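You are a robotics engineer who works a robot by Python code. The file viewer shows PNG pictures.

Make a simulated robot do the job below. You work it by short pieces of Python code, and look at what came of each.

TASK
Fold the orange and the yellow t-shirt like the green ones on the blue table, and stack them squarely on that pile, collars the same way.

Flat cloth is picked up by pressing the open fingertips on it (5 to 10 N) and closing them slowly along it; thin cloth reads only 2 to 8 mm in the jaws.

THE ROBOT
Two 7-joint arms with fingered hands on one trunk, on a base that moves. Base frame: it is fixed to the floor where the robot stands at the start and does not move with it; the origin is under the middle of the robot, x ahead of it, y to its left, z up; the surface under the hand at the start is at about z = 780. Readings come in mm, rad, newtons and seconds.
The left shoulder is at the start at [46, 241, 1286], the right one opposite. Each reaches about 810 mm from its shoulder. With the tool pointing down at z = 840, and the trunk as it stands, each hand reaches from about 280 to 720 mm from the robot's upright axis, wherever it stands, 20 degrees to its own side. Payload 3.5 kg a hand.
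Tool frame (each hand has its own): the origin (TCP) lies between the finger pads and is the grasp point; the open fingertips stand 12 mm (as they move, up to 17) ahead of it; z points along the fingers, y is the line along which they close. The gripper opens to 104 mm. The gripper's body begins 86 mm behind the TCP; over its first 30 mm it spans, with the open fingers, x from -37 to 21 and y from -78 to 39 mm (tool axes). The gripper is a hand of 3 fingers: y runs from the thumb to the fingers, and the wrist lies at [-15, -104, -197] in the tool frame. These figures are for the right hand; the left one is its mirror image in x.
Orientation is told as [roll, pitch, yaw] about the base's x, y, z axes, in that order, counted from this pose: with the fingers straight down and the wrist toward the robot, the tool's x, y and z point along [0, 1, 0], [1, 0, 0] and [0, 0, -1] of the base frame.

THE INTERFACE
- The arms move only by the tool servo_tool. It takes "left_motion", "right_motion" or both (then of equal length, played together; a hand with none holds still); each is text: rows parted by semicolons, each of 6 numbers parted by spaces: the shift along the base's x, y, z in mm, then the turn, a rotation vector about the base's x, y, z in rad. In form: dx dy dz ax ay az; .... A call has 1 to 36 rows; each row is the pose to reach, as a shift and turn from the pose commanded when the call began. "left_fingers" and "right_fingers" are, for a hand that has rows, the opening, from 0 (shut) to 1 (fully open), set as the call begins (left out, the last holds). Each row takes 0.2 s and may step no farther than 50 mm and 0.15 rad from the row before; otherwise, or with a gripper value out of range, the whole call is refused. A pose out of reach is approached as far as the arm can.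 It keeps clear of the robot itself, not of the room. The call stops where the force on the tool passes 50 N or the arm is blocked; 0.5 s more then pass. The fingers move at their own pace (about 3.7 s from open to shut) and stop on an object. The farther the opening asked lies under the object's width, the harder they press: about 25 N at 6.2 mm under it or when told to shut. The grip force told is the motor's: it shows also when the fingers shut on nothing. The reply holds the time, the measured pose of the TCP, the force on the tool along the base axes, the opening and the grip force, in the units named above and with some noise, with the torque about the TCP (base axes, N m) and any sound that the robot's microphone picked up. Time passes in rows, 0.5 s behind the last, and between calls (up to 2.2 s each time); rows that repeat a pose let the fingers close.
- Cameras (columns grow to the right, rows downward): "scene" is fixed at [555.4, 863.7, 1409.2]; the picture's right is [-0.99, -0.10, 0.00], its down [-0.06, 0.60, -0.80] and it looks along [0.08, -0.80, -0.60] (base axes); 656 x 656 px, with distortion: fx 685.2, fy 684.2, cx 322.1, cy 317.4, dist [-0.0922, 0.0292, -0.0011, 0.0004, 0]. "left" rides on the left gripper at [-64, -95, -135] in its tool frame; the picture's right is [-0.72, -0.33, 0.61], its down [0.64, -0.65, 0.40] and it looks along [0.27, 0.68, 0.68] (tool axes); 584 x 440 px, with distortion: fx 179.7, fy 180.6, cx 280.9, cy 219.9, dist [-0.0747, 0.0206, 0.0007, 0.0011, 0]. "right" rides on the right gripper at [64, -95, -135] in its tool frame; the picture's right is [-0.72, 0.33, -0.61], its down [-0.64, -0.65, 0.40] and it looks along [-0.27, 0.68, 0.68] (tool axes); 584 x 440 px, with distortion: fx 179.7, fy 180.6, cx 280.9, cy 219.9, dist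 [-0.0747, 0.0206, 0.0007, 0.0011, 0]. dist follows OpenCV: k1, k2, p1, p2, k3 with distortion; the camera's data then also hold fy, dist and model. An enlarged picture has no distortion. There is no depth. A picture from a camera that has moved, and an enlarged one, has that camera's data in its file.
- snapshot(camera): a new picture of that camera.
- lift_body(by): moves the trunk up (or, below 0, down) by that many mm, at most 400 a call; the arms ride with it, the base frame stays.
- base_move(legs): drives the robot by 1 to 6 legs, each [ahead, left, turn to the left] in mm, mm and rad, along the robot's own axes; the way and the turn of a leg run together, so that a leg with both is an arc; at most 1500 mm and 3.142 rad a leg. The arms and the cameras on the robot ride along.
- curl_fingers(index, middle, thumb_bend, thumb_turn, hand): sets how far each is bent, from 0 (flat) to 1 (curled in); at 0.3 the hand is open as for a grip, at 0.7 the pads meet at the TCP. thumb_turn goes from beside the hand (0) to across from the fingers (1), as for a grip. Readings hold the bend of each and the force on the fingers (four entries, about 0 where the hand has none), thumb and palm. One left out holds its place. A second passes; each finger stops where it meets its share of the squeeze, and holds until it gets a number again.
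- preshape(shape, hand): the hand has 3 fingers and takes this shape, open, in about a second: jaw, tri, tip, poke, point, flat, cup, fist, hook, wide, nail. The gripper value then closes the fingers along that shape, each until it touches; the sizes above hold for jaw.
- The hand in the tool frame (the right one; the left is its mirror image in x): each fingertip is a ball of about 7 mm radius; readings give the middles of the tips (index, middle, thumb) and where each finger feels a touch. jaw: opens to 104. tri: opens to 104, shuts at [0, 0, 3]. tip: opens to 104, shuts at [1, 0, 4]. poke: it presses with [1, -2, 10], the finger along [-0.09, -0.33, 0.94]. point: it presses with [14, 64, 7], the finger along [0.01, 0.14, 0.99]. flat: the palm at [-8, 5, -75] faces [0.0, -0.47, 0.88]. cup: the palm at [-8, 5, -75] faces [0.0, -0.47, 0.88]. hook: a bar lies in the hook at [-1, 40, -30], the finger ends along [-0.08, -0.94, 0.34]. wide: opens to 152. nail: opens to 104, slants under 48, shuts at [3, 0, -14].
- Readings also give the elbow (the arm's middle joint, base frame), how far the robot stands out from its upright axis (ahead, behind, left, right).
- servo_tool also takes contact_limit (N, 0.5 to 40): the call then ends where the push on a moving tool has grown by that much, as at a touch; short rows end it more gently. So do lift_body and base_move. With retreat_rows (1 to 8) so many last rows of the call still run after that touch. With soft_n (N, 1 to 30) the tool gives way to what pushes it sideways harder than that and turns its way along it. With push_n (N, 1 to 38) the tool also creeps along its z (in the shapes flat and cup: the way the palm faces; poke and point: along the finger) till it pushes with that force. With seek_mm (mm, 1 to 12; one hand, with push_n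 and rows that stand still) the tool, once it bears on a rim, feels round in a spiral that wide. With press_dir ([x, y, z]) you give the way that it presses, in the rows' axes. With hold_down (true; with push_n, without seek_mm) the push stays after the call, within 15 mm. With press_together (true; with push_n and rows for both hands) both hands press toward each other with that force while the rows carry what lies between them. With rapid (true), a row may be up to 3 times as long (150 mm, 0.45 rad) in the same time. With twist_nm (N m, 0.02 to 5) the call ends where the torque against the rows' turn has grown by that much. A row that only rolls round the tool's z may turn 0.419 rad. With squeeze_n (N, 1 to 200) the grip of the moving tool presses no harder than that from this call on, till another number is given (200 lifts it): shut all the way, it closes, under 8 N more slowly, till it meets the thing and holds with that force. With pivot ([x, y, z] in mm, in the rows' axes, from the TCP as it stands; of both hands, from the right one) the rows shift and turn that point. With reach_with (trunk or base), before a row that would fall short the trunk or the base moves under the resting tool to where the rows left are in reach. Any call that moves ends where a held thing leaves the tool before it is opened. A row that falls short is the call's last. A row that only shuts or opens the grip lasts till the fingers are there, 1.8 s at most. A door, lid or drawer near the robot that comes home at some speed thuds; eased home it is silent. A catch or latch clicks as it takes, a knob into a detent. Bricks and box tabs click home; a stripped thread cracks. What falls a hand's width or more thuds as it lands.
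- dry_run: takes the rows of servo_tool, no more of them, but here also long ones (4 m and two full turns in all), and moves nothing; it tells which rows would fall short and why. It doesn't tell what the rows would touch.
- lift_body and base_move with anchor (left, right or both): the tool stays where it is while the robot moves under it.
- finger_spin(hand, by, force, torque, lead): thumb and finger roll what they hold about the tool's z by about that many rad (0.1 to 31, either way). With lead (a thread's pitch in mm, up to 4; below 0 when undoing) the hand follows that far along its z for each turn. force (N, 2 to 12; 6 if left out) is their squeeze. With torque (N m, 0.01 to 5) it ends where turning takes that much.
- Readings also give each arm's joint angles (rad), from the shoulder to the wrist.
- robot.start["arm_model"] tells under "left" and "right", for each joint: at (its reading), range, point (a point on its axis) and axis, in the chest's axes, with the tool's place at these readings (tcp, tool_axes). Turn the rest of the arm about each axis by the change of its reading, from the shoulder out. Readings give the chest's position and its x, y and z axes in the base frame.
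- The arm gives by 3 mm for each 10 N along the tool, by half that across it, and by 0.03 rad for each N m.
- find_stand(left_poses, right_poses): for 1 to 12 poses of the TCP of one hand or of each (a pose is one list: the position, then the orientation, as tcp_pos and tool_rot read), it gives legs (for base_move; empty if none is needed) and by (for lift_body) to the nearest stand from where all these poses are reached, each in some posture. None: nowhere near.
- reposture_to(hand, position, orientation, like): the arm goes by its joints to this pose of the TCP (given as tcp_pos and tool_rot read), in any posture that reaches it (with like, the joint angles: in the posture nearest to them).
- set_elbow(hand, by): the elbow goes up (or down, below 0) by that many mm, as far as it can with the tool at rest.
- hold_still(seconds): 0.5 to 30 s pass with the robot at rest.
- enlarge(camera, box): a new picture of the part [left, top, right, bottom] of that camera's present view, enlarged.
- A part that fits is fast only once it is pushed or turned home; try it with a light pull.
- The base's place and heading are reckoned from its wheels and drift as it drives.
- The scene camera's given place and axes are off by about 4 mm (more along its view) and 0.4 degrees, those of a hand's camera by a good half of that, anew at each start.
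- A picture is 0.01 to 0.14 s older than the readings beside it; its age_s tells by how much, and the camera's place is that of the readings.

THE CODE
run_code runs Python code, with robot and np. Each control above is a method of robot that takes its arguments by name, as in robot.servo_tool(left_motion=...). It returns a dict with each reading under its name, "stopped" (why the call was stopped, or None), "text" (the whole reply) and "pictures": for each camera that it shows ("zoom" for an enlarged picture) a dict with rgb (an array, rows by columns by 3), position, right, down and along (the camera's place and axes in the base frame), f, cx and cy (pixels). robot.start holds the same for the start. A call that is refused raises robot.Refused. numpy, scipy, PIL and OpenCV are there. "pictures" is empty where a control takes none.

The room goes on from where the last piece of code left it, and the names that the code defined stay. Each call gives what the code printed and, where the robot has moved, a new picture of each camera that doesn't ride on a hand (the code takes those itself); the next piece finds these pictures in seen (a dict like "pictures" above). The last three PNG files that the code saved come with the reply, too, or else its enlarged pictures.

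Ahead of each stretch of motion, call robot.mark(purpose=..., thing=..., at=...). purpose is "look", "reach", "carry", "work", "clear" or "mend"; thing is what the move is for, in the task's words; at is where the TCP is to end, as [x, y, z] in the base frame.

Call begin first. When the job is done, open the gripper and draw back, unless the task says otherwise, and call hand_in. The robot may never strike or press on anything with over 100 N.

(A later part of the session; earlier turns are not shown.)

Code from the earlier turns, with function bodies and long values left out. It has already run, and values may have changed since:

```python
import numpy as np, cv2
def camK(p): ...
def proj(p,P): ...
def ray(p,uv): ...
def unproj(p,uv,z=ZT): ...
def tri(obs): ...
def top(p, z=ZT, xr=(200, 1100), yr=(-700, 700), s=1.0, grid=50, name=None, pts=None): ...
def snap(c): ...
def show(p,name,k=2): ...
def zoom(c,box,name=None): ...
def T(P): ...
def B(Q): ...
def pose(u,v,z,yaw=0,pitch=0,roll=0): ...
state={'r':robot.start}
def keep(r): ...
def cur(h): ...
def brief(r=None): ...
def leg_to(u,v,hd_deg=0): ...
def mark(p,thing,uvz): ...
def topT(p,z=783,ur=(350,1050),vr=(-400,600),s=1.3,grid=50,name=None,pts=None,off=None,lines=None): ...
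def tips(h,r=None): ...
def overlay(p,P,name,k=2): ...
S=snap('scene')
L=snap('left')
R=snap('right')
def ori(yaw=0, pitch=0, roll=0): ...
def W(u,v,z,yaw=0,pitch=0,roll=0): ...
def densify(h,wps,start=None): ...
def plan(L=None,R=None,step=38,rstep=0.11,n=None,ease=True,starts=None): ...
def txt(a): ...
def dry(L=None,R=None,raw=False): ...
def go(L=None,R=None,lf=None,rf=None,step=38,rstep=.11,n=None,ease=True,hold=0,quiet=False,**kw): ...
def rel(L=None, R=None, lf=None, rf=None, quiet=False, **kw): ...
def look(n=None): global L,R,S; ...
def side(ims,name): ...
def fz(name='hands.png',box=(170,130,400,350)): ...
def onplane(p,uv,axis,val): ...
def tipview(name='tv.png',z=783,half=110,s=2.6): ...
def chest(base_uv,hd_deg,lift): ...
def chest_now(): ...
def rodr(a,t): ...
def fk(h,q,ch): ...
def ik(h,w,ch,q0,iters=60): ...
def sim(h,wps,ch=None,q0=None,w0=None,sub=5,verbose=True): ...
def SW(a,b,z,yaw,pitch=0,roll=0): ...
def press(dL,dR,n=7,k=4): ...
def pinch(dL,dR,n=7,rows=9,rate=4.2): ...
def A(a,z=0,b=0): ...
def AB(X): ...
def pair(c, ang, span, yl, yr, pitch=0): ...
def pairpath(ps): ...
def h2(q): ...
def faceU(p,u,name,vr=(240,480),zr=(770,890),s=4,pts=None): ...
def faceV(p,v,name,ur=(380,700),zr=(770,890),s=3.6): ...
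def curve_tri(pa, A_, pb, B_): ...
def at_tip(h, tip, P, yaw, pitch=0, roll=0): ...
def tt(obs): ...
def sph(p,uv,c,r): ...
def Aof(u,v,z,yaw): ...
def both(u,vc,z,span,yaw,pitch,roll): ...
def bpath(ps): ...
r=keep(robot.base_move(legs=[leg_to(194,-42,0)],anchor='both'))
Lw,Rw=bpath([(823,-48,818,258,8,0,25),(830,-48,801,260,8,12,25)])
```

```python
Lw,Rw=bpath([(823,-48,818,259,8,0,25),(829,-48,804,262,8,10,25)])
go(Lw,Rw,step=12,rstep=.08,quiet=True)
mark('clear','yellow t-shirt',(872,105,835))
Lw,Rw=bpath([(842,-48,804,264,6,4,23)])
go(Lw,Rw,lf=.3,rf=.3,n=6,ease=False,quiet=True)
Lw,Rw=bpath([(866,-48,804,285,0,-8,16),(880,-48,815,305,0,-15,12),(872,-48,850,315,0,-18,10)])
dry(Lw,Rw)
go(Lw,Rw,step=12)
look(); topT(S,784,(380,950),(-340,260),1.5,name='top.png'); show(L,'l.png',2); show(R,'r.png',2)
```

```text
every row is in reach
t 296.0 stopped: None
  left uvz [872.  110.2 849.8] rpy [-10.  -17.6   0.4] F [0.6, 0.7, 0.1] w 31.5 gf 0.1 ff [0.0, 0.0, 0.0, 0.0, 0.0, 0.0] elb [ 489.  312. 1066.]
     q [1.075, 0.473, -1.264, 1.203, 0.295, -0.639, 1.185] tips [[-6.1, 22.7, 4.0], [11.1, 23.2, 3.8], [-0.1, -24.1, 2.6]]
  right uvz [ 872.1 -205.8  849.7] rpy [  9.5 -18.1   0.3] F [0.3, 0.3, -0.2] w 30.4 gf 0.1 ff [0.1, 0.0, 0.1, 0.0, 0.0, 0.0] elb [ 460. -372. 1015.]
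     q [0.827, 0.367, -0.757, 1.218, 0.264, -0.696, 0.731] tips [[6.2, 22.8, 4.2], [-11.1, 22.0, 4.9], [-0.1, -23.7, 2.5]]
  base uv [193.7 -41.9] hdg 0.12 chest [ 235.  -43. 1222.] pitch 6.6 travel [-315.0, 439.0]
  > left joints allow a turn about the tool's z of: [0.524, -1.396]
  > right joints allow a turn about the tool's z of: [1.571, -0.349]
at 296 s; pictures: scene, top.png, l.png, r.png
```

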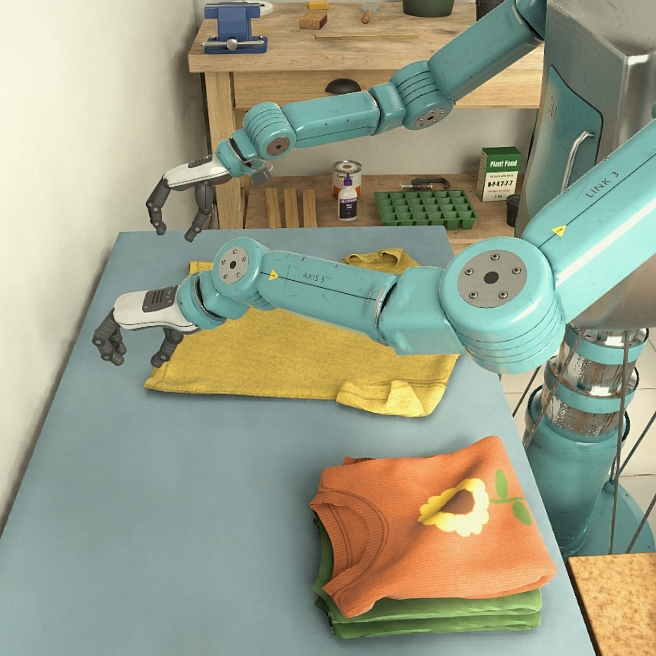

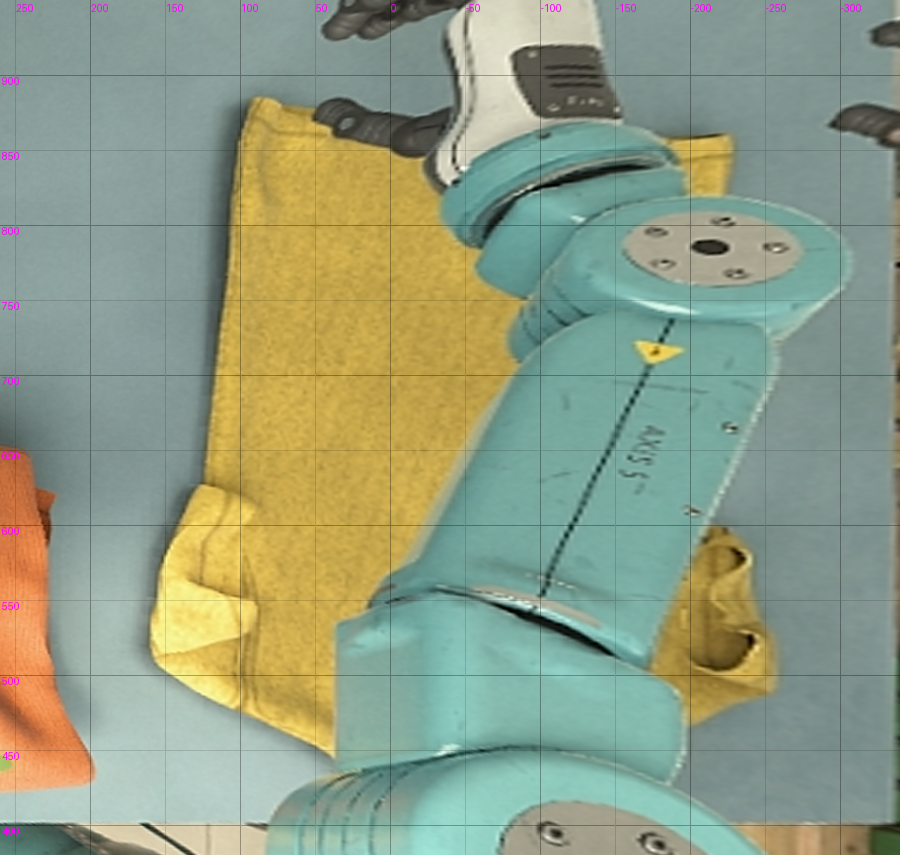

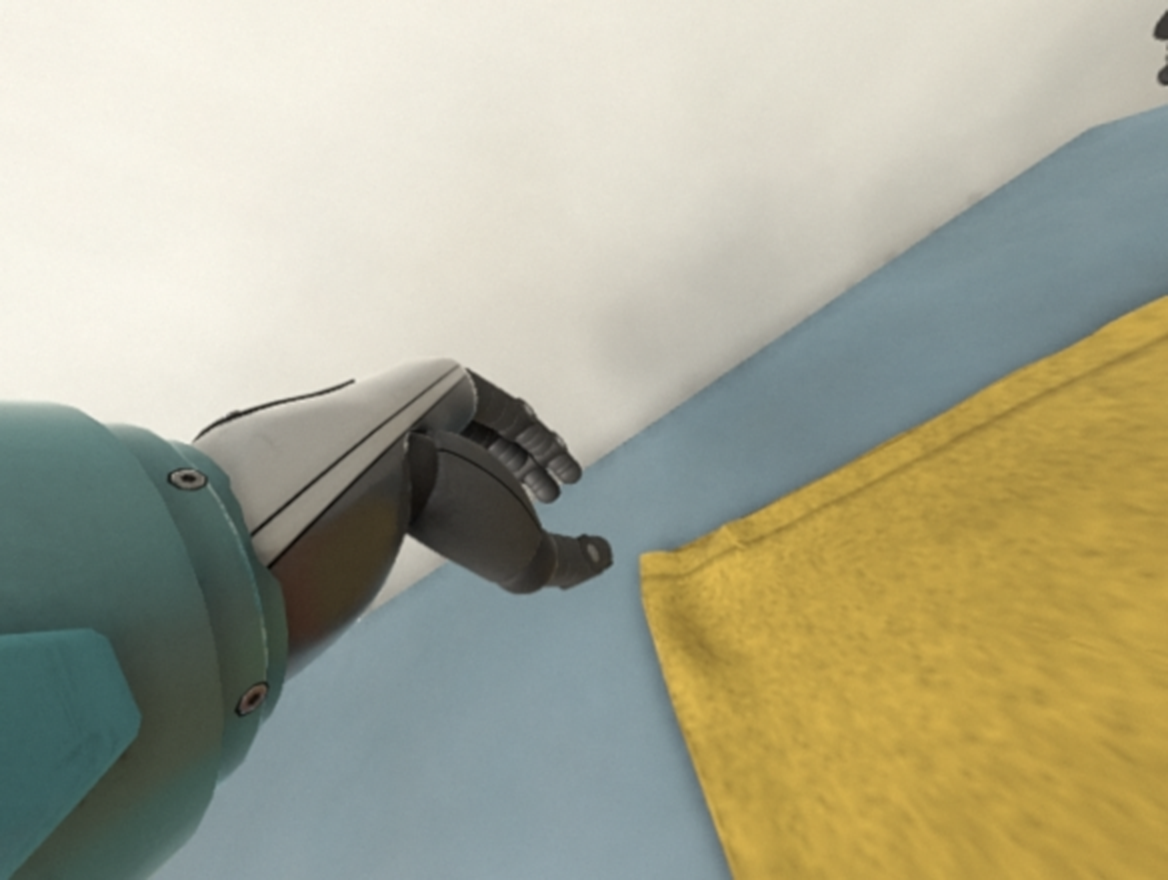

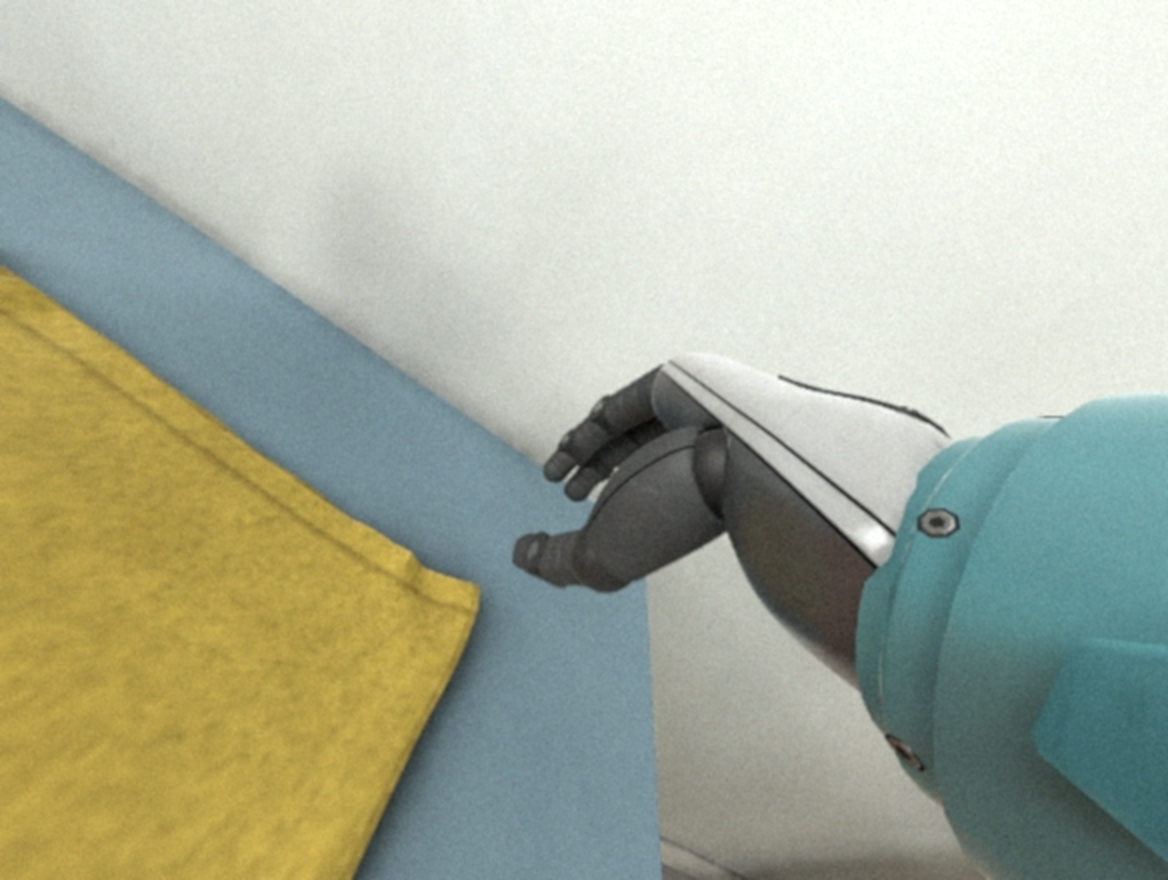

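```python
topT(L,787,(560,950),(-260,200),2,name='tl.png'); topT(R,787,(560,950),(-300,160),2,name='tr.png')
Z1=zoom('scene',(130,235,480,430)); topT(Z1,787,(400,950),(-300,200),1.8,name='top.png')
```

```text
at 296 s; pictures: tl.png, tr.png, top.png
```

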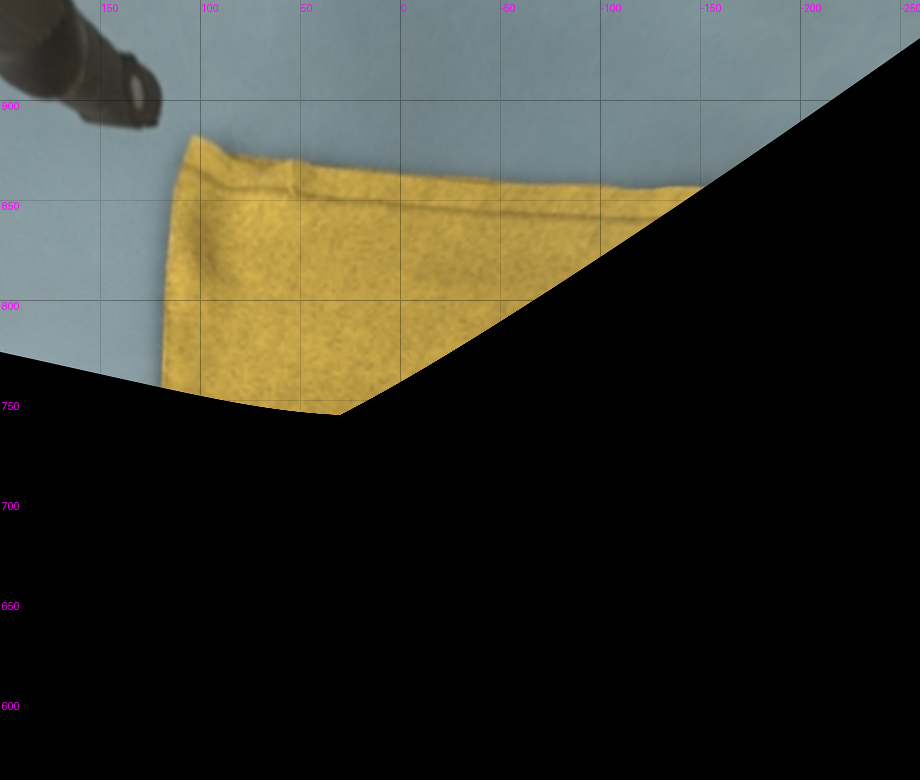

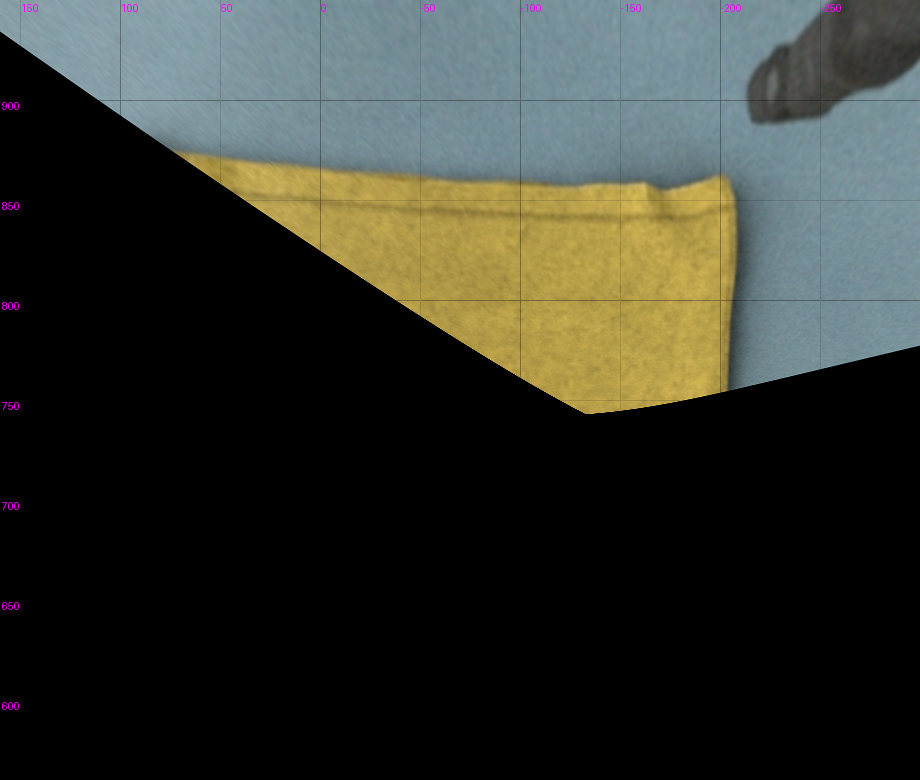

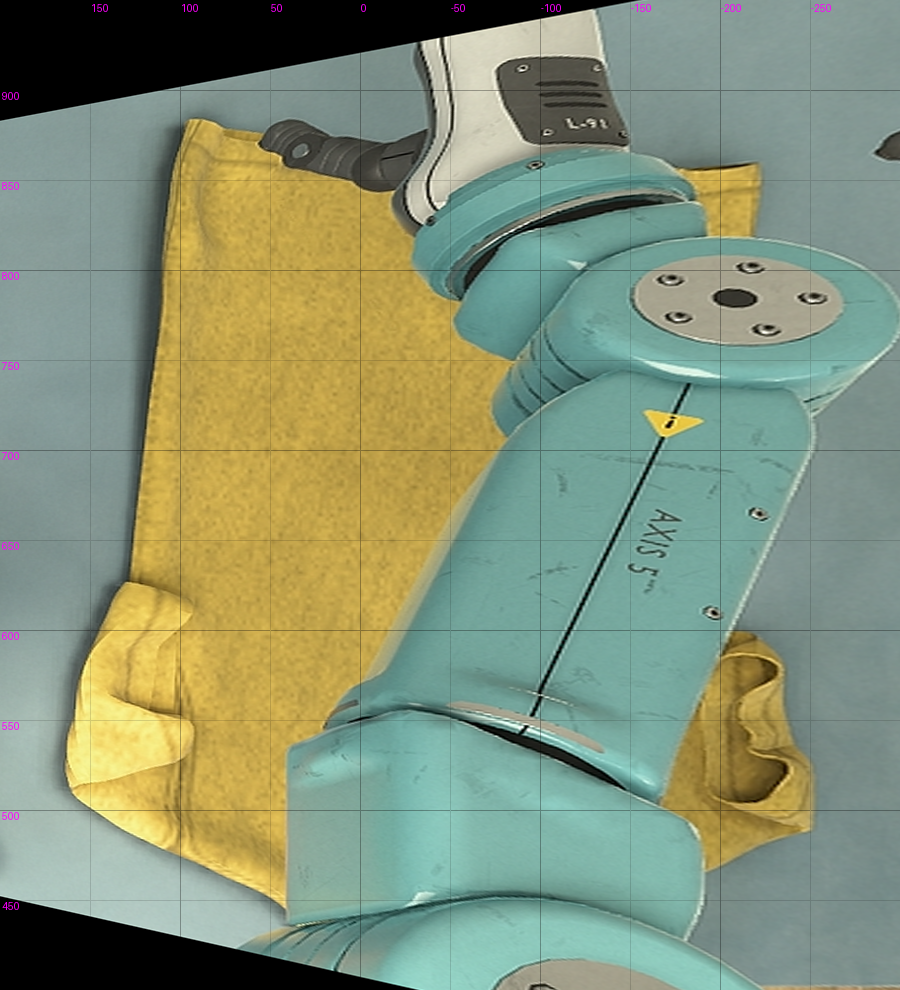

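```python
def vc(u): return -45-0.058*(u-800)
o1=sim('left',[W(855,92,845,-50,-15)]); o2=sim('right',[W(700,-140,900,35,-20),W(545,10,880,80,-25)])
for base,hd in [((178,-90),-22),((182,-110),-15)]:
    ch=chest(base,hd,-67); print(base,hd,T(ch[0]).round(0))
    sim('left',[W(855,92,845,-50,-15),W(850,86,793,-85,0),W(848,45,822,-85,12),W(847,20,808,-85,20),W(843,-55,800,-85,5)],ch,o1[-1][0])
    sim('right',[W(545,10,880,80,-25),W(535,115,805,87,-40),W(528,0,870,87,-35),W(522,-105,805,87,-40),W(520,-160,830,87,-35)],ch,o2[-1][0])
```

```text
left [855.  92. 845.] err 0/0.00 worst 0 q [ 1.61  0.27 -2.52  0.8   0.63  0.45  1.31] elb [ 546.  262. 1173.] wr [ 769.  218. 1008.]
right [ 700. -140.  900.] err 0/0.00 worst 0 q [ 0.67  0.72 -0.92  2.    0.45 -0.81  0.51] elb [ 399. -465. 1025.] wr [ 573. -247. 1050.]
right [545.  10. 880.] err 0/0.00 worst 0 q [ 0.9   0.62 -1.41  2.01  0.97 -0.48 -0.11] elb [ 445. -434. 1038.] wr [ 529. -168. 1015.]
(178, -90) -22 [ 220. -107. 1221.]
left [855.  92. 845.] err 0/0.00 worst 0 q [ 1.73  1.05 -2.47  1.28  0.63  0.34  1.  ] elb [ 577.  280. 1203.] wr [ 769.  218. 1009.]
left [850.  86. 793.] err 0/0.00 worst 0 q [ 1.39  0.6  -2.52  0.36  0.22  1.11  1.23] elb [ 609.  164. 1119.] wr [856. 191. 990.]
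left [848.  45. 822.] err 0/0.00 worst 0 q [ 1.65  0.59 -2.53  0.76 -0.21  0.85  1.59] elb [ 626.  155. 1185.] wr [ 858.  107. 1037.]
left [847.  20. 808.] err 0/0.00 worst 0 q [ 1.61  0.46 -2.53  0.66 -0.37  0.86  1.78] elb [ 627.  116. 1172.] wr [ 859.   52. 1029.]
left [843. -55. 800.] err 0/0.00 worst 0 q [ 1.51  0.45 -2.33  0.63 -0.23  0.81  1.63] elb [ 623.  111. 1148.] wr [ 850.   33. 1006.]
right [545.  10. 880.] err 0/0.00 worst 0 q [ 1.09  0.01 -1.59  1.5   1.49 -0.5  -0.59] elb [ 388. -408. 1048.] wr [ 529. -168. 1015.]
right [535. 115. 805.] err 3/0.00 worst 3 q [ 0.81 -0.38 -1.57  0.71  2.44 -0.64 -1.89] elb [ 358. -273. 1010.] wr [537. -94. 890.]
right [528.  -0. 870.] err 0/0.00 worst 0 q [ 1.14  0.06 -1.74  1.42  2.4  -0.42 -1.48] elb [ 388. -424. 1055.] wr [ 533. -199.  972.]
right [ 522. -105.  805.] err 0/0.00 worst 0 q [ 0.89  0.27 -1.52  1.26  2.48 -0.77 -1.87] elb [ 323. -464. 1006.] wr [ 526. -312.  889.]
right [ 520. -160.  830.] err 0/0.00 worst 0 q [ 1.02  0.43 -1.57  1.44  2.45 -0.74 -1.74] elb [ 317. -513. 1040.] wr [ 525. -359.  932.]
(182, -110) -15 [ 225. -122. 1221.]
left [855.  92. 845.] err 0/0.00 worst 0 q [ 1.7   0.85 -2.49  1.14  0.63  0.43  1.08] elb [ 567.  259. 1198.] wr [ 769.  218. 1008.]
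left [850.  86. 793.] err 12/0.03 worst 12 q [ 1.38  0.46 -2.53  0.26  0.19  1.14  1.24] elb [ 586.  153. 1111.] wr [839. 188. 996.]
left [848.  45. 822.] err 1/0.00 worst 9 q [ 1.39  0.27 -2.53  0.06 -0.07  1.22  1.51] elb [ 588.   96. 1108.] wr [ 859.  107. 1036.]
left [847.  20. 808.] err 3/0.01 worst 3 q [ 1.44  0.21 -2.54  0.2  -0.26  1.1   1.67] elb [ 592.   78. 1121.] wr [ 856.   52. 1030.]
left [843. -55. 800.] err 4/0.01 worst 4 q [ 1.37  0.17 -2.39  0.17 -0.11  1.05  1.56] elb [ 588.   71. 1112.] wr [ 845.   33. 1007.]
right [545.  10. 880.] err 0/0.00 worst 0 q [ 1.05  0.1  -1.55  1.6   1.23 -0.49 -0.34] elb [ 417. -423. 1038.] wr [ 529. -168. 1015.]
right [535. 115. 805.] err 0/0.00 worst 0 q [ 0.66 -0.31 -1.26  0.83  1.98 -0.63 -1.7 ] elb [ 360. -284.  985.] wr [539. -92. 889.]
right [528.  -0. 870.] err 0/0.00 worst 0 q [ 0.91  0.16 -1.46  1.53  1.8  -0.49 -1.08] elb [ 386. -435. 1008.] wr [ 533. -199.  972.]
right [ 522. -105.  805.] err 0/0.00 worst 0 q [ 0.65  0.35 -1.2   1.41  2.1  -0.78 -1.65] elb [ 314. -475.  972.] wr [ 526. -312.  889.]
right [ 520. -160.  830.] err 0/0.00 worst 0 q [ 0.73  0.52 -1.22  1.59  2.06 -0.77 -1.5 ] elb [ 310. -525. 1000.] wr [ 525. -359.  932.]
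at 296 s; pictures: none, as the robot has not moved
```

```python
for base,hd,lf in [((192,-42),0,-190),((185,-50),-12,-160),((182,-40),-15,-130)]:
    ch=chest(base,hd,lf); print(base,hd,lf,T(ch[0]).round(0))
    sim('left',[W(855,92,845,-50,-15),W(850,86,793,-76,0),W(847,20,808,-76,18),W(843,-55,800,-76,5)],ch,np.array(state['r']['left_joint angles']))
    sim('right',[W(545,10,880,70,-25),W(535,115,805,75,-38),W(522,-105,805,75,-38)],ch,o2[-1][0])
```

```text
(192, -42) 0 -190 [ 276.  -42. 1098.]
left [855.  92. 845.] err 0/0.00 worst 0 q [ 1.65  0.71 -1.61  1.4   1.75 -0.53 -0.35] elb [ 540.  373. 1054.] wr [ 769.  218. 1008.]
left [850.  86. 793.] err 0/0.00 worst 0 q [ 1.59  0.39 -1.52  0.83  2.01 -1.05 -1.07] elb [ 580.  285. 1035.] wr [839. 191. 990.]
left [847.  20. 808.] err 0/0.00 worst 0 q [ 1.71 -0.02 -1.68  0.47  1.88 -1.23 -0.9 ] elb [ 595.  165. 1063.] wr [ 852.   61. 1028.]
left [843. -55. 800.] err 0/0.00 worst 0 q [ 1.65 -0.02 -1.6   0.57  1.93 -1.04 -0.88] elb [ 593.  164. 1047.] wr [ 837.   33. 1006.]
right [545.  10. 880.] err 0/0.00 worst 0 q [ 0.95  0.54 -1.11  2.46  0.64 -1.04  0.4 ] elb [ 483. -416.  897.] wr [ 498. -162. 1015.]
right [535. 115. 805.] err 0/0.00 worst 0 q [ 0.73  0.33 -1.28  2.08  0.37 -0.57  0.23] elb [ 444. -355.  839.] wr [497. -86. 896.]
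right [ 522. -105.  805.] err 0/0.00 worst 0 q [ 1.04  1.19 -1.63  2.36  0.69  0.03  0.11] elb [ 395. -552.  996.] wr [ 484. -306.  896.]
(185, -50) -12 -160 [ 257.  -65. 1128.]
left [855.  92. 845.] err 0/0.00 worst 0 q [ 1.59  1.04 -1.7   1.52  1.82 -0.41 -0.41] elb [ 548.  370. 1089.] wr [ 769.  218. 1009.]
left [850.  86. 793.] err 0/0.00 worst 0 q [ 1.52  0.75 -1.59  1.05  2.08 -0.92 -1.07] elb [ 592.  299. 1063.] wr [839. 191. 990.]
left [847.  20. 808.] err 0/0.00 worst 0 q [ 1.68  0.45 -1.78  0.93  1.88 -1.07 -0.72] elb [ 625.  210. 1093.] wr [ 852.   61. 1028.]
left [843. -55. 800.] err 0/0.00 worst 0 q [ 1.61  0.42 -1.69  0.97  1.92 -0.87 -0.73] elb [ 623.  201. 1073.] wr [ 837.   33. 1006.]
right [545.  10. 880.] err 0/0.00 worst 0 q [ 1.01  0.32 -1.26  2.16  0.76 -0.88  0.2 ] elb [ 426. -418.  927.] wr [ 498. -162. 1015.]
right [535. 115. 805.] err 0/0.00 worst 0 q [ 0.84  0.12 -1.44  1.75  0.68 -0.39 -0.02] elb [ 405. -350.  884.] wr [497. -86. 896.]
right [ 522. -105.  805.] err 0/0.00 worst 0 q [ 1.44  0.76 -2.06  2.08  1.04  0.2  -0.08] elb [ 402. -535. 1035.] wr [ 484. -306.  896.]
(182, -40) -15 -130 [ 244.  -57. 1158.]
left [855.  92. 845.] err 0/0.00 worst 0 q [ 1.53  1.04 -1.76  1.47  1.92 -0.32 -0.5 ] elb [ 554.  364. 1113.] wr [ 769.  218. 1009.]
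left [850.  86. 793.] err 0/0.00 worst 0 q [ 1.43  0.75 -1.6   0.97  2.14 -0.88 -1.15] elb [ 594.  290. 1081.] wr [839. 191. 990.]
left [847.  20. 808.] err 0/0.00 worst 0 q [ 1.61  0.45 -1.82  0.84  1.93 -1.01 -0.78] elb [ 623.  200. 1109.] wr [ 852.   61. 1028.]
left [843. -55. 800.] err 0/0.00 worst 0 q [ 1.53  0.41 -1.72  0.87  1.98 -0.83 -0.8 ] elb [ 620.  190. 1089.] wr [ 837.   33. 1006.]
right [545.  10. 880.] err 0/0.00 worst 0 q [ 1.    0.32 -1.33  2.03  0.84 -0.75  0.07] elb [ 397. -417.  959.] wr [ 498. -162. 1015.]
right [535. 115. 805.] err 0/0.00 worst 0 q [ 0.89  0.09 -1.56  1.6   0.91 -0.23 -0.2 ] elb [ 395. -344.  927.] wr [497. -86. 896.]
right [ 522. -105.  805.] err 0/0.00 worst 0 q [ 1.51  0.59 -2.25  1.9   1.02  0.39  0.  ] elb [ 405. -504. 1077.] wr [ 484. -306.  896.]
at 296 s; pictures: none, as the robot has not moved
```

```python
mark('reach','left hem corner and left sleeve of the yellow t-shirt',(850,86,830))
Lw=[W(865,100,880,-25,-20),W(853,88,900,-52,-18)]
Rw=[W(720,-150,925,32,-22),W(542,25,930,72,-28)]
sim('left',Lw);sim('right',Rw);dry(Lw,Rw)
go(Lw,Rw,lf=.28,rf=.35,quiet=True)
r=keep(robot.base_move(legs=[leg_to(181,-40,-15)],anchor='both')); print(r['stopped'])
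r=keep(robot.lift_body(by=-63)); brief(r)
look(); topT(S,787,(400,950),(-300,220),1.7,name='top.png'); show(L,'l.png',2); show(R,'r.png',2)
```

```text
left [865. 100. 880.] err 0/0.00 worst 0 q [ 1.28  0.57 -1.53  1.25  0.65 -0.39  0.76] elb [ 502.  336. 1113.] wr [ 721.  184. 1030.]
left [853.  88. 900.] err 0/0.00 worst 0 q [ 1.75  0.35 -2.5   0.98  0.63  0.43  1.27] elb [ 544.  285. 1215.] wr [ 766.  224. 1055.]
right [ 720. -150.  925.] err 0/0.00 worst 0 q [ 0.7   0.72 -0.87  2.    0.46 -0.84  0.54] elb [ 405. -466. 1030.] wr [ 583. -253. 1069.]
right [542.  25. 930.] err 0/0.00 worst 0 q [ 0.77  0.57 -1.22  2.18  0.64 -0.67  0.2 ] elb [ 427. -422. 1012.] wr [ 499. -155. 1055.]
every row is in reach
None
t 303.5 stopped: None
  left uvz [853.5  85.1 837.4] rpy [  0.  -18.1 -52.7] F [1.1, 0.4, 0.0] w 28.2 gf 0.0 ff [0.0, 0.0, 0.0, 0.1, 0.0, 0.1] elb [ 575.  336. 1159.]
     q [1.854, 0.918, -2.349, 1.412, 0.38, 0.218, 1.25] tips [[-6.2, 20.8, 4.0], [10.1, 21.6, 4.5], [0.3, -22.3, 2.9]]
  right uvz [542.   23.9 867.2] rpy [ -0.1 -28.   71.2] F [0.2, 0.2, 0.6] w 35.7 gf 0.0 ff [0.1, 0.1, 0.0, 0.0, 0.1, 0.1] elb [ 377. -404.  940.]
     q [0.902, 0.283, -1.299, 1.965, 0.874, -0.698, -0.07] tips [[5.2, 25.4, 4.1], [-11.1, 26.0, 3.7], [0.0, -26.3, 3.2]]
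  base uv [181.9 -40.4] hdg -15.23 chest [ 239.  -57. 1159.] pitch 9.6 travel [-253.0, 501.0]
at 304 s; pictures: scene, top.png, l.png, r.png
```

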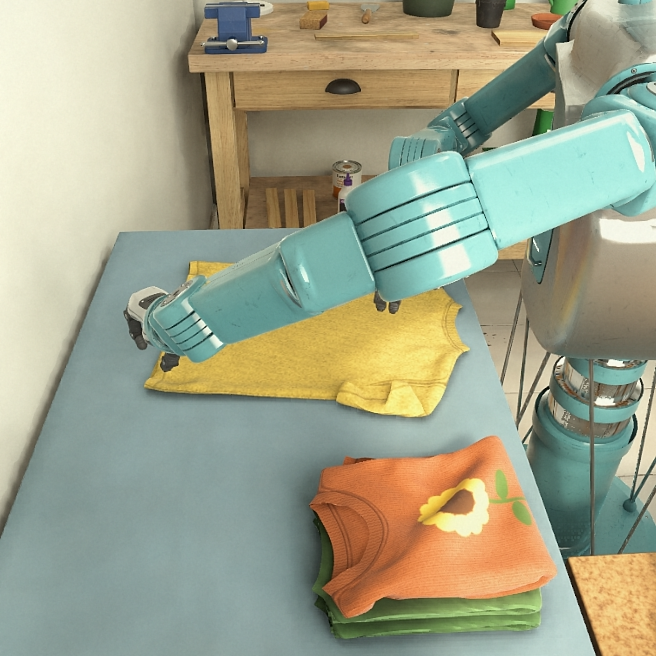

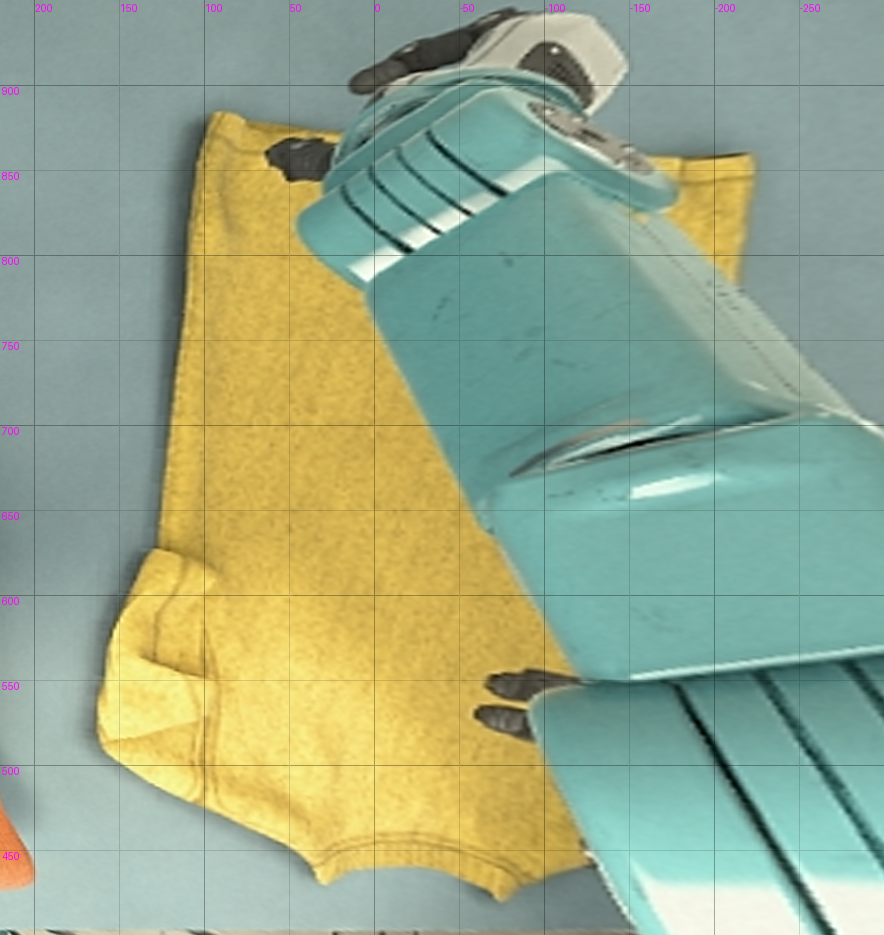

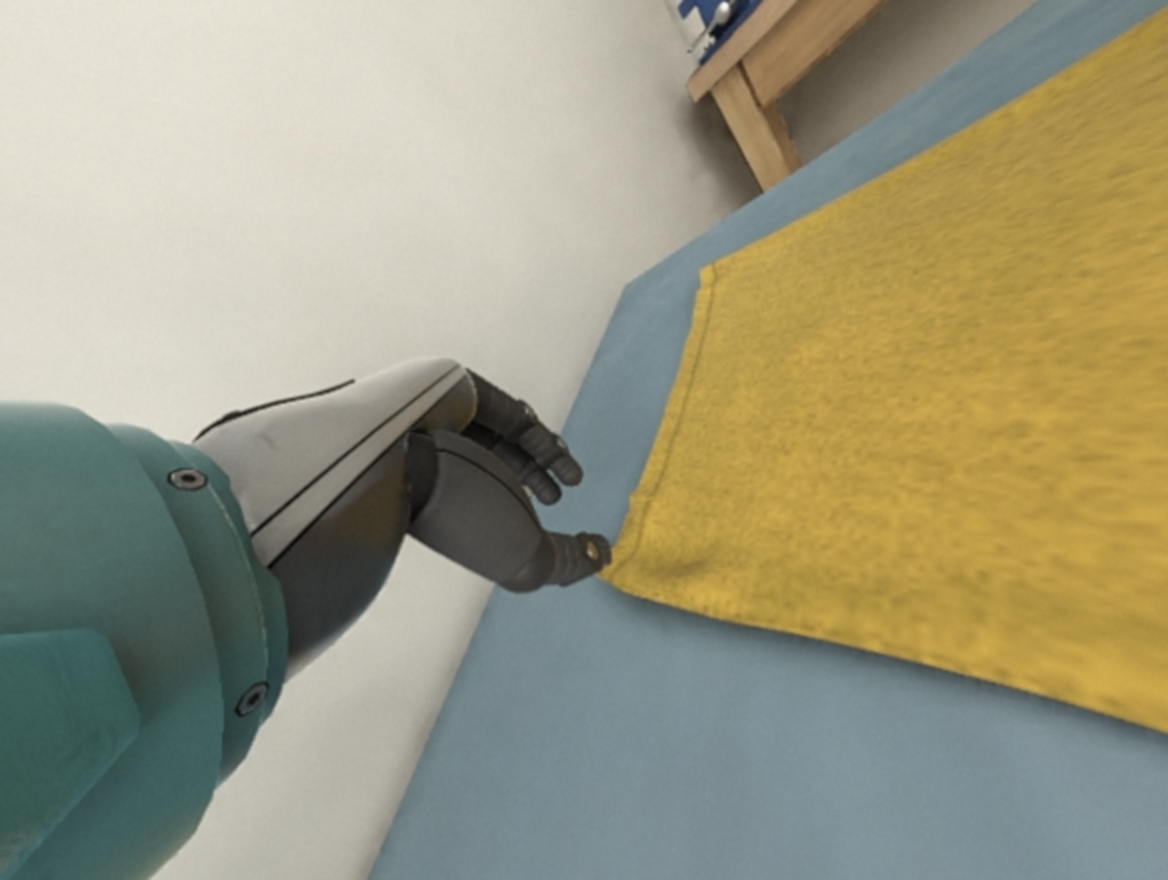

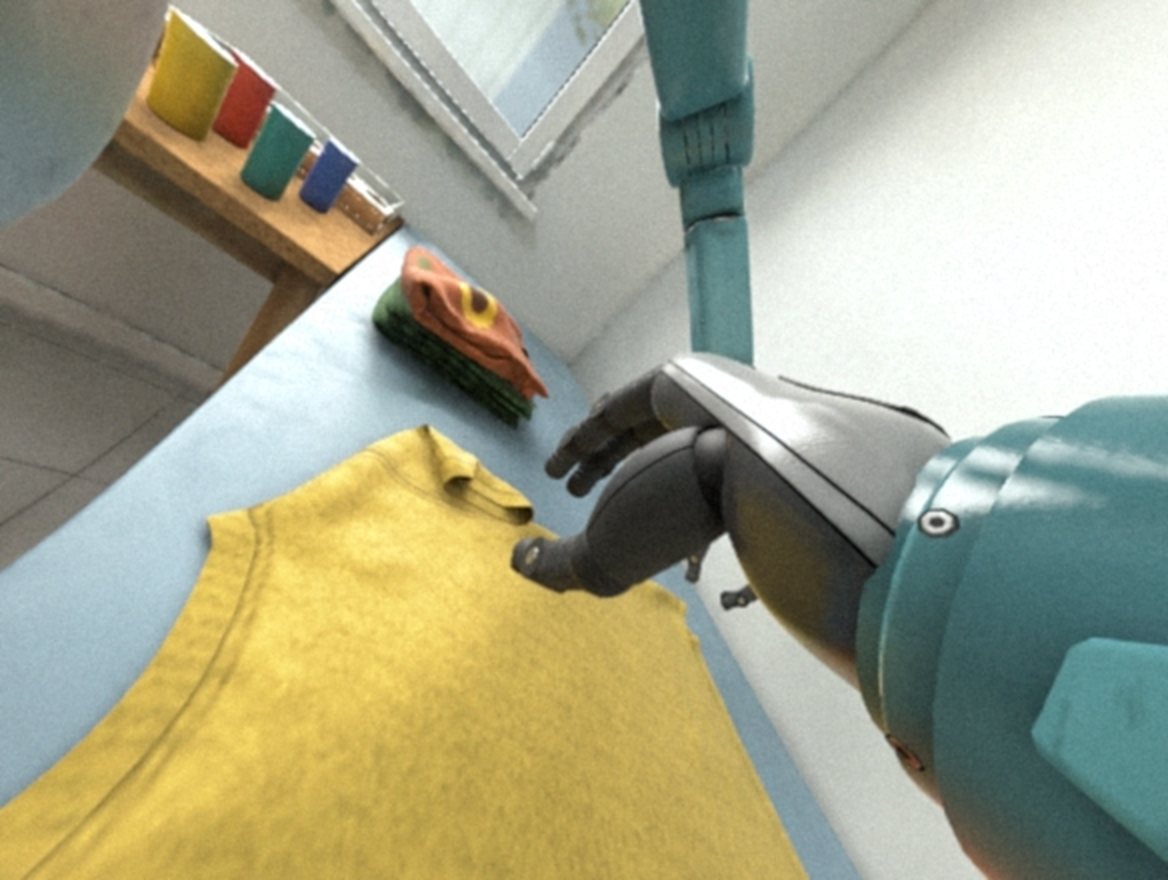

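```python
ZR=zoom('right',(195,195,285,275),'zr.png')
ZS=zoom('scene',(325,355,455,430),'zs.png')
topT(R,787,(400,680),(-120,200),2.6,name='tr.png')
```

```text
at 304 s; pictures: zr.png, zs.png, tr.png
```

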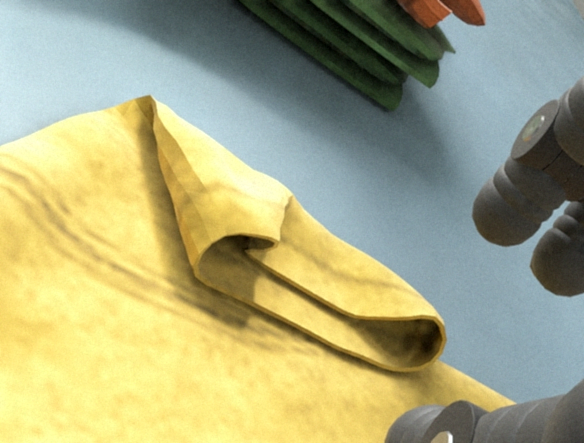

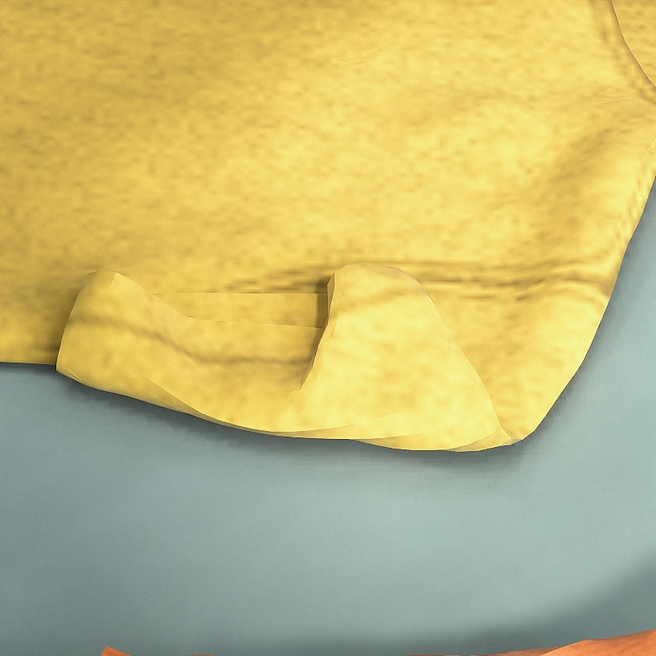

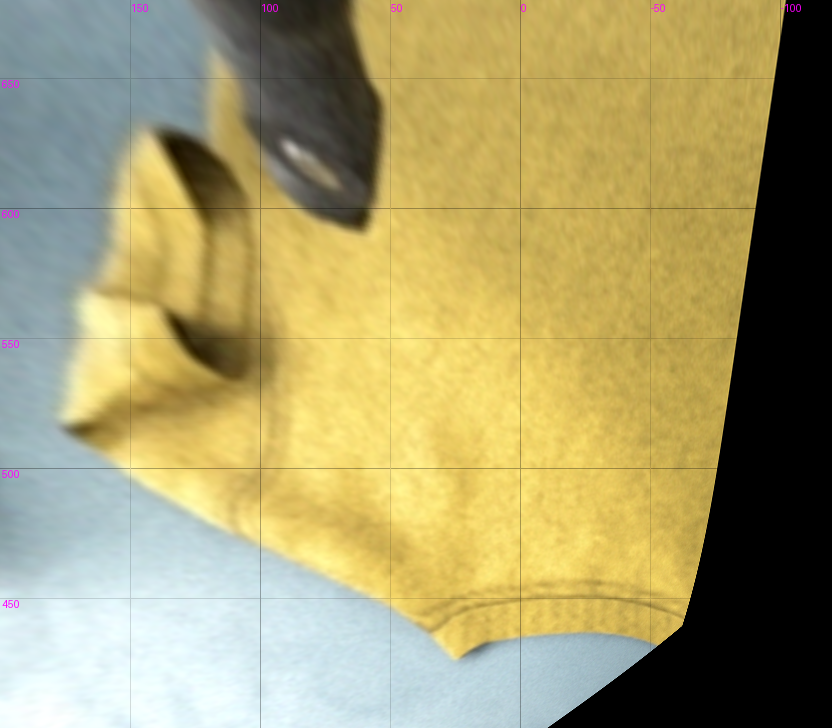

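```python
print('near loop'); curve_tri(ZS,[(332,277),(350,265),(390,266),(420,283)],ZR,[(278,243),(262,236),(235,235),(212,245),(198,262),(196,275)])
print('upper edge'); curve_tri(ZS,[(320,327),(260,323),(200,319),(150,293),(110,271)],ZR,[(247,252),(300,288),(355,318),(400,318),(435,320),(444,340)])
print('lower edge'); curve_tri(ZS,[(325,293),(260,292),(190,293)],ZR,[(196,275),(250,305),(310,338),(370,367),(410,371)])
tt([(ZR,(152,97)),(ZS,(510,441))])
ZS2=zoom('scene',(400,270,490,400),'zs2.png')
print(T(unproj(R,[h2((210,517))],790)), T(unproj(S,[(469,349),(461,307)],790)))
tt([(R,h2((208,517))),(S,(469.5,349.5))])
```

```text
near loop
(332, 277) [552. 114. 802.] 1.5 [278. 243.]
(350, 265) [549. 111. 804.] 0.0 [277. 243.]
(390, 266) [538. 109. 801.] 0.0 [238. 235.]
(420, 283) [530. 105. 792.] 2.0 [198. 262.]
upper edge
(320, 327) [557. 119. 790.] 0.2 [269. 267.]
(260, 323) [572. 117. 789.] 0.1 [312. 295.]
(200, 319) [588. 116. 790.] 0.2 [356. 318.]
(150, 293) [601. 115. 799.] 0.0 [408. 318.]
(110, 271) [611. 110. 802.] 0.0 [442. 337.]
lower edge
(325, 293) [553. 104. 787.] 0.1 [255. 307.]
(260, 292) [571. 102. 787.] 0.1 [305. 335.]
(190, 293) [589. 102. 787.] 0.0 [355. 360.]
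[514.  165.8 792.3] [0. 0.]
[[427.19371294  22.60593996 790.        ]] [[431.55799362  34.31872719 790.        ]
 [422.6733777  -67.80912631 790.        ]]
[427.4  27.3 783.2] [1.1 1.1]
at 304 s; pictures: zs2.png
```

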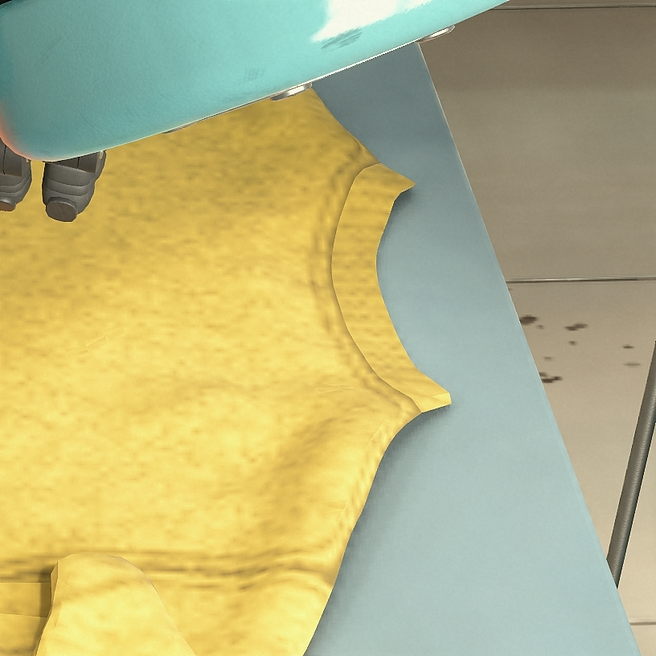

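```python
th=[0,-26.3,3.2]
Rw=[at_tip('right',th,(536,85,800),78,-38),at_tip('right',th,(538,102,796),78,-38),at_tip('right',th,(541.5,120,795.5),78,-38)]
lt=[0.3,-22.3,2.9]
Lw=[at_tip('left',lt,(842,110.5,820),-72,-4),at_tip('left',lt,(842,110.5,808),-78,0),at_tip('left',lt,(842,110.5,801),-78,0)]
sim('left',Lw);sim('right',Rw);dry(Lw,Rw)
mark('reach','left hem corner and left sleeve of the yellow t-shirt',T(Rw[-1][0]))
go(Lw,Rw,step=16,rstep=.09,hold=1)
print(T(tips('left')).round(1),T(tips('right')).round(1))
look()
ZR=zoom('right',(215,205,335,325),'zr.png')
ZS=zoom('scene',(325,325,455,430),'zs.png')
ZL=zoom('left',(240,200,380,330),'zl.png')
```

```text
left [849.  89. 824.] err 0/0.00 worst 0 q [ 1.89  0.68 -2.53  1.09  0.02  0.64  1.56] elb [ 605.  275. 1171.] wr [ 826.  206. 1014.]
left [846.  89. 811.] err 0/0.00 worst 0 q [ 1.85  0.6  -2.54  0.98 -0.02  0.74  1.54] elb [ 612.  254. 1161.] wr [ 839.  194. 1008.]
left [846.  89. 804.] err 0/0.00 worst 0 q [ 1.83  0.6  -2.53  0.96 -0.01  0.74  1.53] elb [ 613.  252. 1155.] wr [ 839.  194. 1001.]
right [540. 103. 819.] err 0/0.00 worst 0 q [ 0.96  0.11 -1.56  1.6   1.31 -0.25 -0.54] elb [ 401. -354.  943.] wr [512. -99. 910.]
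right [542. 120. 815.] err 0/0.00 worst 0 q [ 0.95  0.05 -1.56  1.53  1.31 -0.24 -0.55] elb [ 404. -337.  942.] wr [514. -82. 906.]
right [545. 138. 814.] err 0/0.00 worst 0 q [ 0.95 -0.01 -1.57  1.47  1.32 -0.23 -0.56] elb [ 408. -319.  943.] wr [518. -64. 905.]
every row is in reach
t 306.2 stopped: None
  left uvz [846.8  88.3 803.3] rpy [ -0.3  -0.1 -78. ] F [0.4, -0.4, 0.3] w 28.2 gf 0.0 ff [0.0, 0.0, 0.1, 0.0, 0.1, 0.0] elb [ 610.  262. 1144.]
     q [1.775, 0.639, -2.382, 0.946, -0.199, 0.761, 1.621] tips [[-6.2, 20.8, 4.0], [10.1, 21.6, 4.5], [0.3, -22.3, 2.9]]
  right uvz [545.5 137.6 813.5] rpy [  0.2 -37.6  78. ] F [-0.1, -0.2, 0.6] w 35.7 gf 0.0 ff [0.0, 0.0, 0.1, 0.0, 0.1, 0.1] elb [ 405. -318.  939.]
     q [0.932, -0.01, -1.541, 1.47, 1.318, -0.264, -0.574] tips [[5.2, 25.4, 4.1], [-11.1, 26.0, 3.7], [0.0, -26.3, 3.2]]
  base uv [181.9 -40.4] hdg -15.23 chest [ 239.  -57. 1159.] pitch 9.7 travel [-253.0, 501.0]
  > left joints allow a turn about the tool's z of: [0.349, -0.349]
  > right joints allow a turn about the tool's z of: [0.0, 0.0]
[[845.   66.6 799.4]
 [861.1  69.2 798.8]
 [842.4 110.1 800.4]] [[545.1 160.8 825.8]
 [561.1 157.7 826.4]
 [541.5 119.2 794.9]]
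at 306 s; pictures: scene, zr.png, zs.png, zl.png
```

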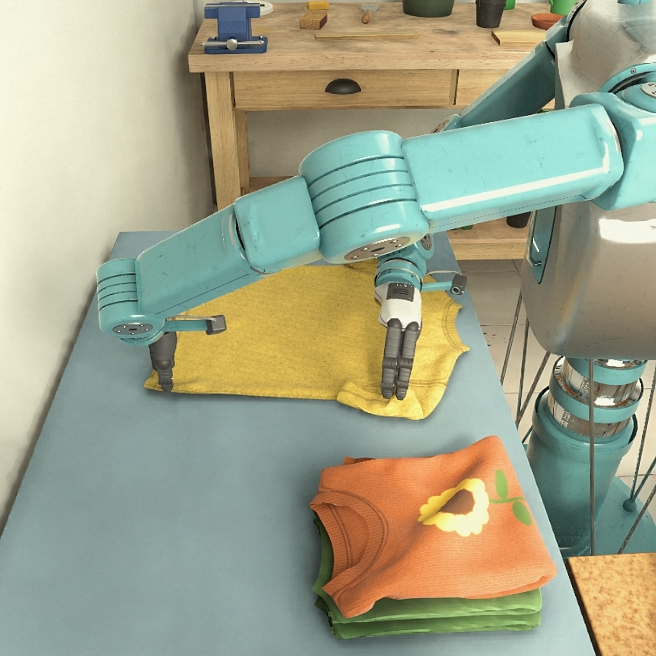

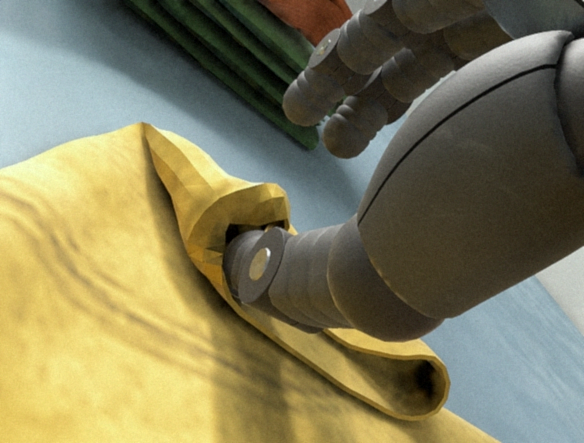

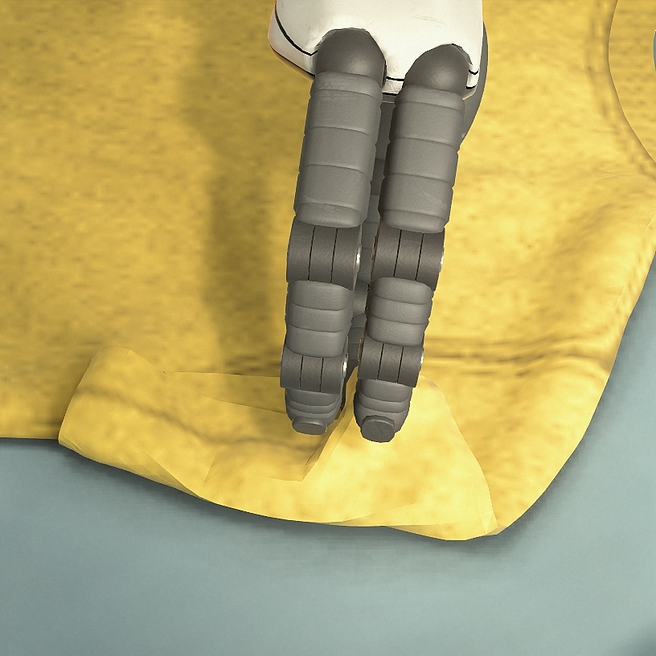

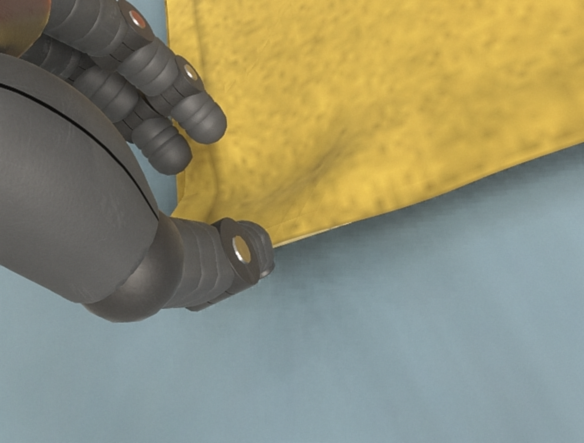

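```python
d=np.array([-2,-10,-10.])
rel(None,[d*min(1,i/6.5) for i in range(1,9)],rf=0,quiet=True)
press([0,0,-10],None)
pinch([3,-13.5],None)
look()
ZR=zoom('right',(215,205,335,325),'zr.png')
ZL=zoom('left',(240,200,380,330),'zl.png')
```

```text
pressed [-0.4, 1.2, 7.8] [0.2, -0.2, 0.6] [847.7  87.9 792.4] [543.1 128.  803.7] None
t 312.4 stopped: None
  left uvz [851.   73.9 792.4] rpy [  0.1  -0.3 -77.9] F [1.2, 0.8, 8.1] w 0.0 gf 24.8 ff [0.1, 0.0, 0.1, 0.0, 0.1, 0.0] elb [ 613.  248. 1132.]
     q [1.726, 0.593, -2.358, 0.888, -0.188, 0.752, 1.618] tips [[-7.4, 4.0, 4.9], [10.3, 2.9, 4.4], [-0.9, -9.4, 3.8]]
  right uvz [543.2 127.8 803.8] rpy [  0.1 -37.7  78. ] F [-0.1, -0.3, 0.4] w 0.0 gf 25.1 ff [0.0, 0.0, 0.0, 0.0, 0.0, 0.0] elb [ 403. -326.  938.]
     q [0.934, 0.017, -1.564, 1.473, 1.401, -0.237, -0.656] tips [[6.8, 1.8, 5.1], [-12.7, 0.5, 3.7], [-0.4, -5.9, 4.5]]
  base uv [181.9 -40.4] hdg -15.23 chest [ 239.  -57. 1159.] pitch 9.6 travel [-253.0, 501.0]
  > left joints allow a turn about the tool's z of: [0.175, -0.524]
at 312 s; pictures: scene, zr.png, zl.png
```

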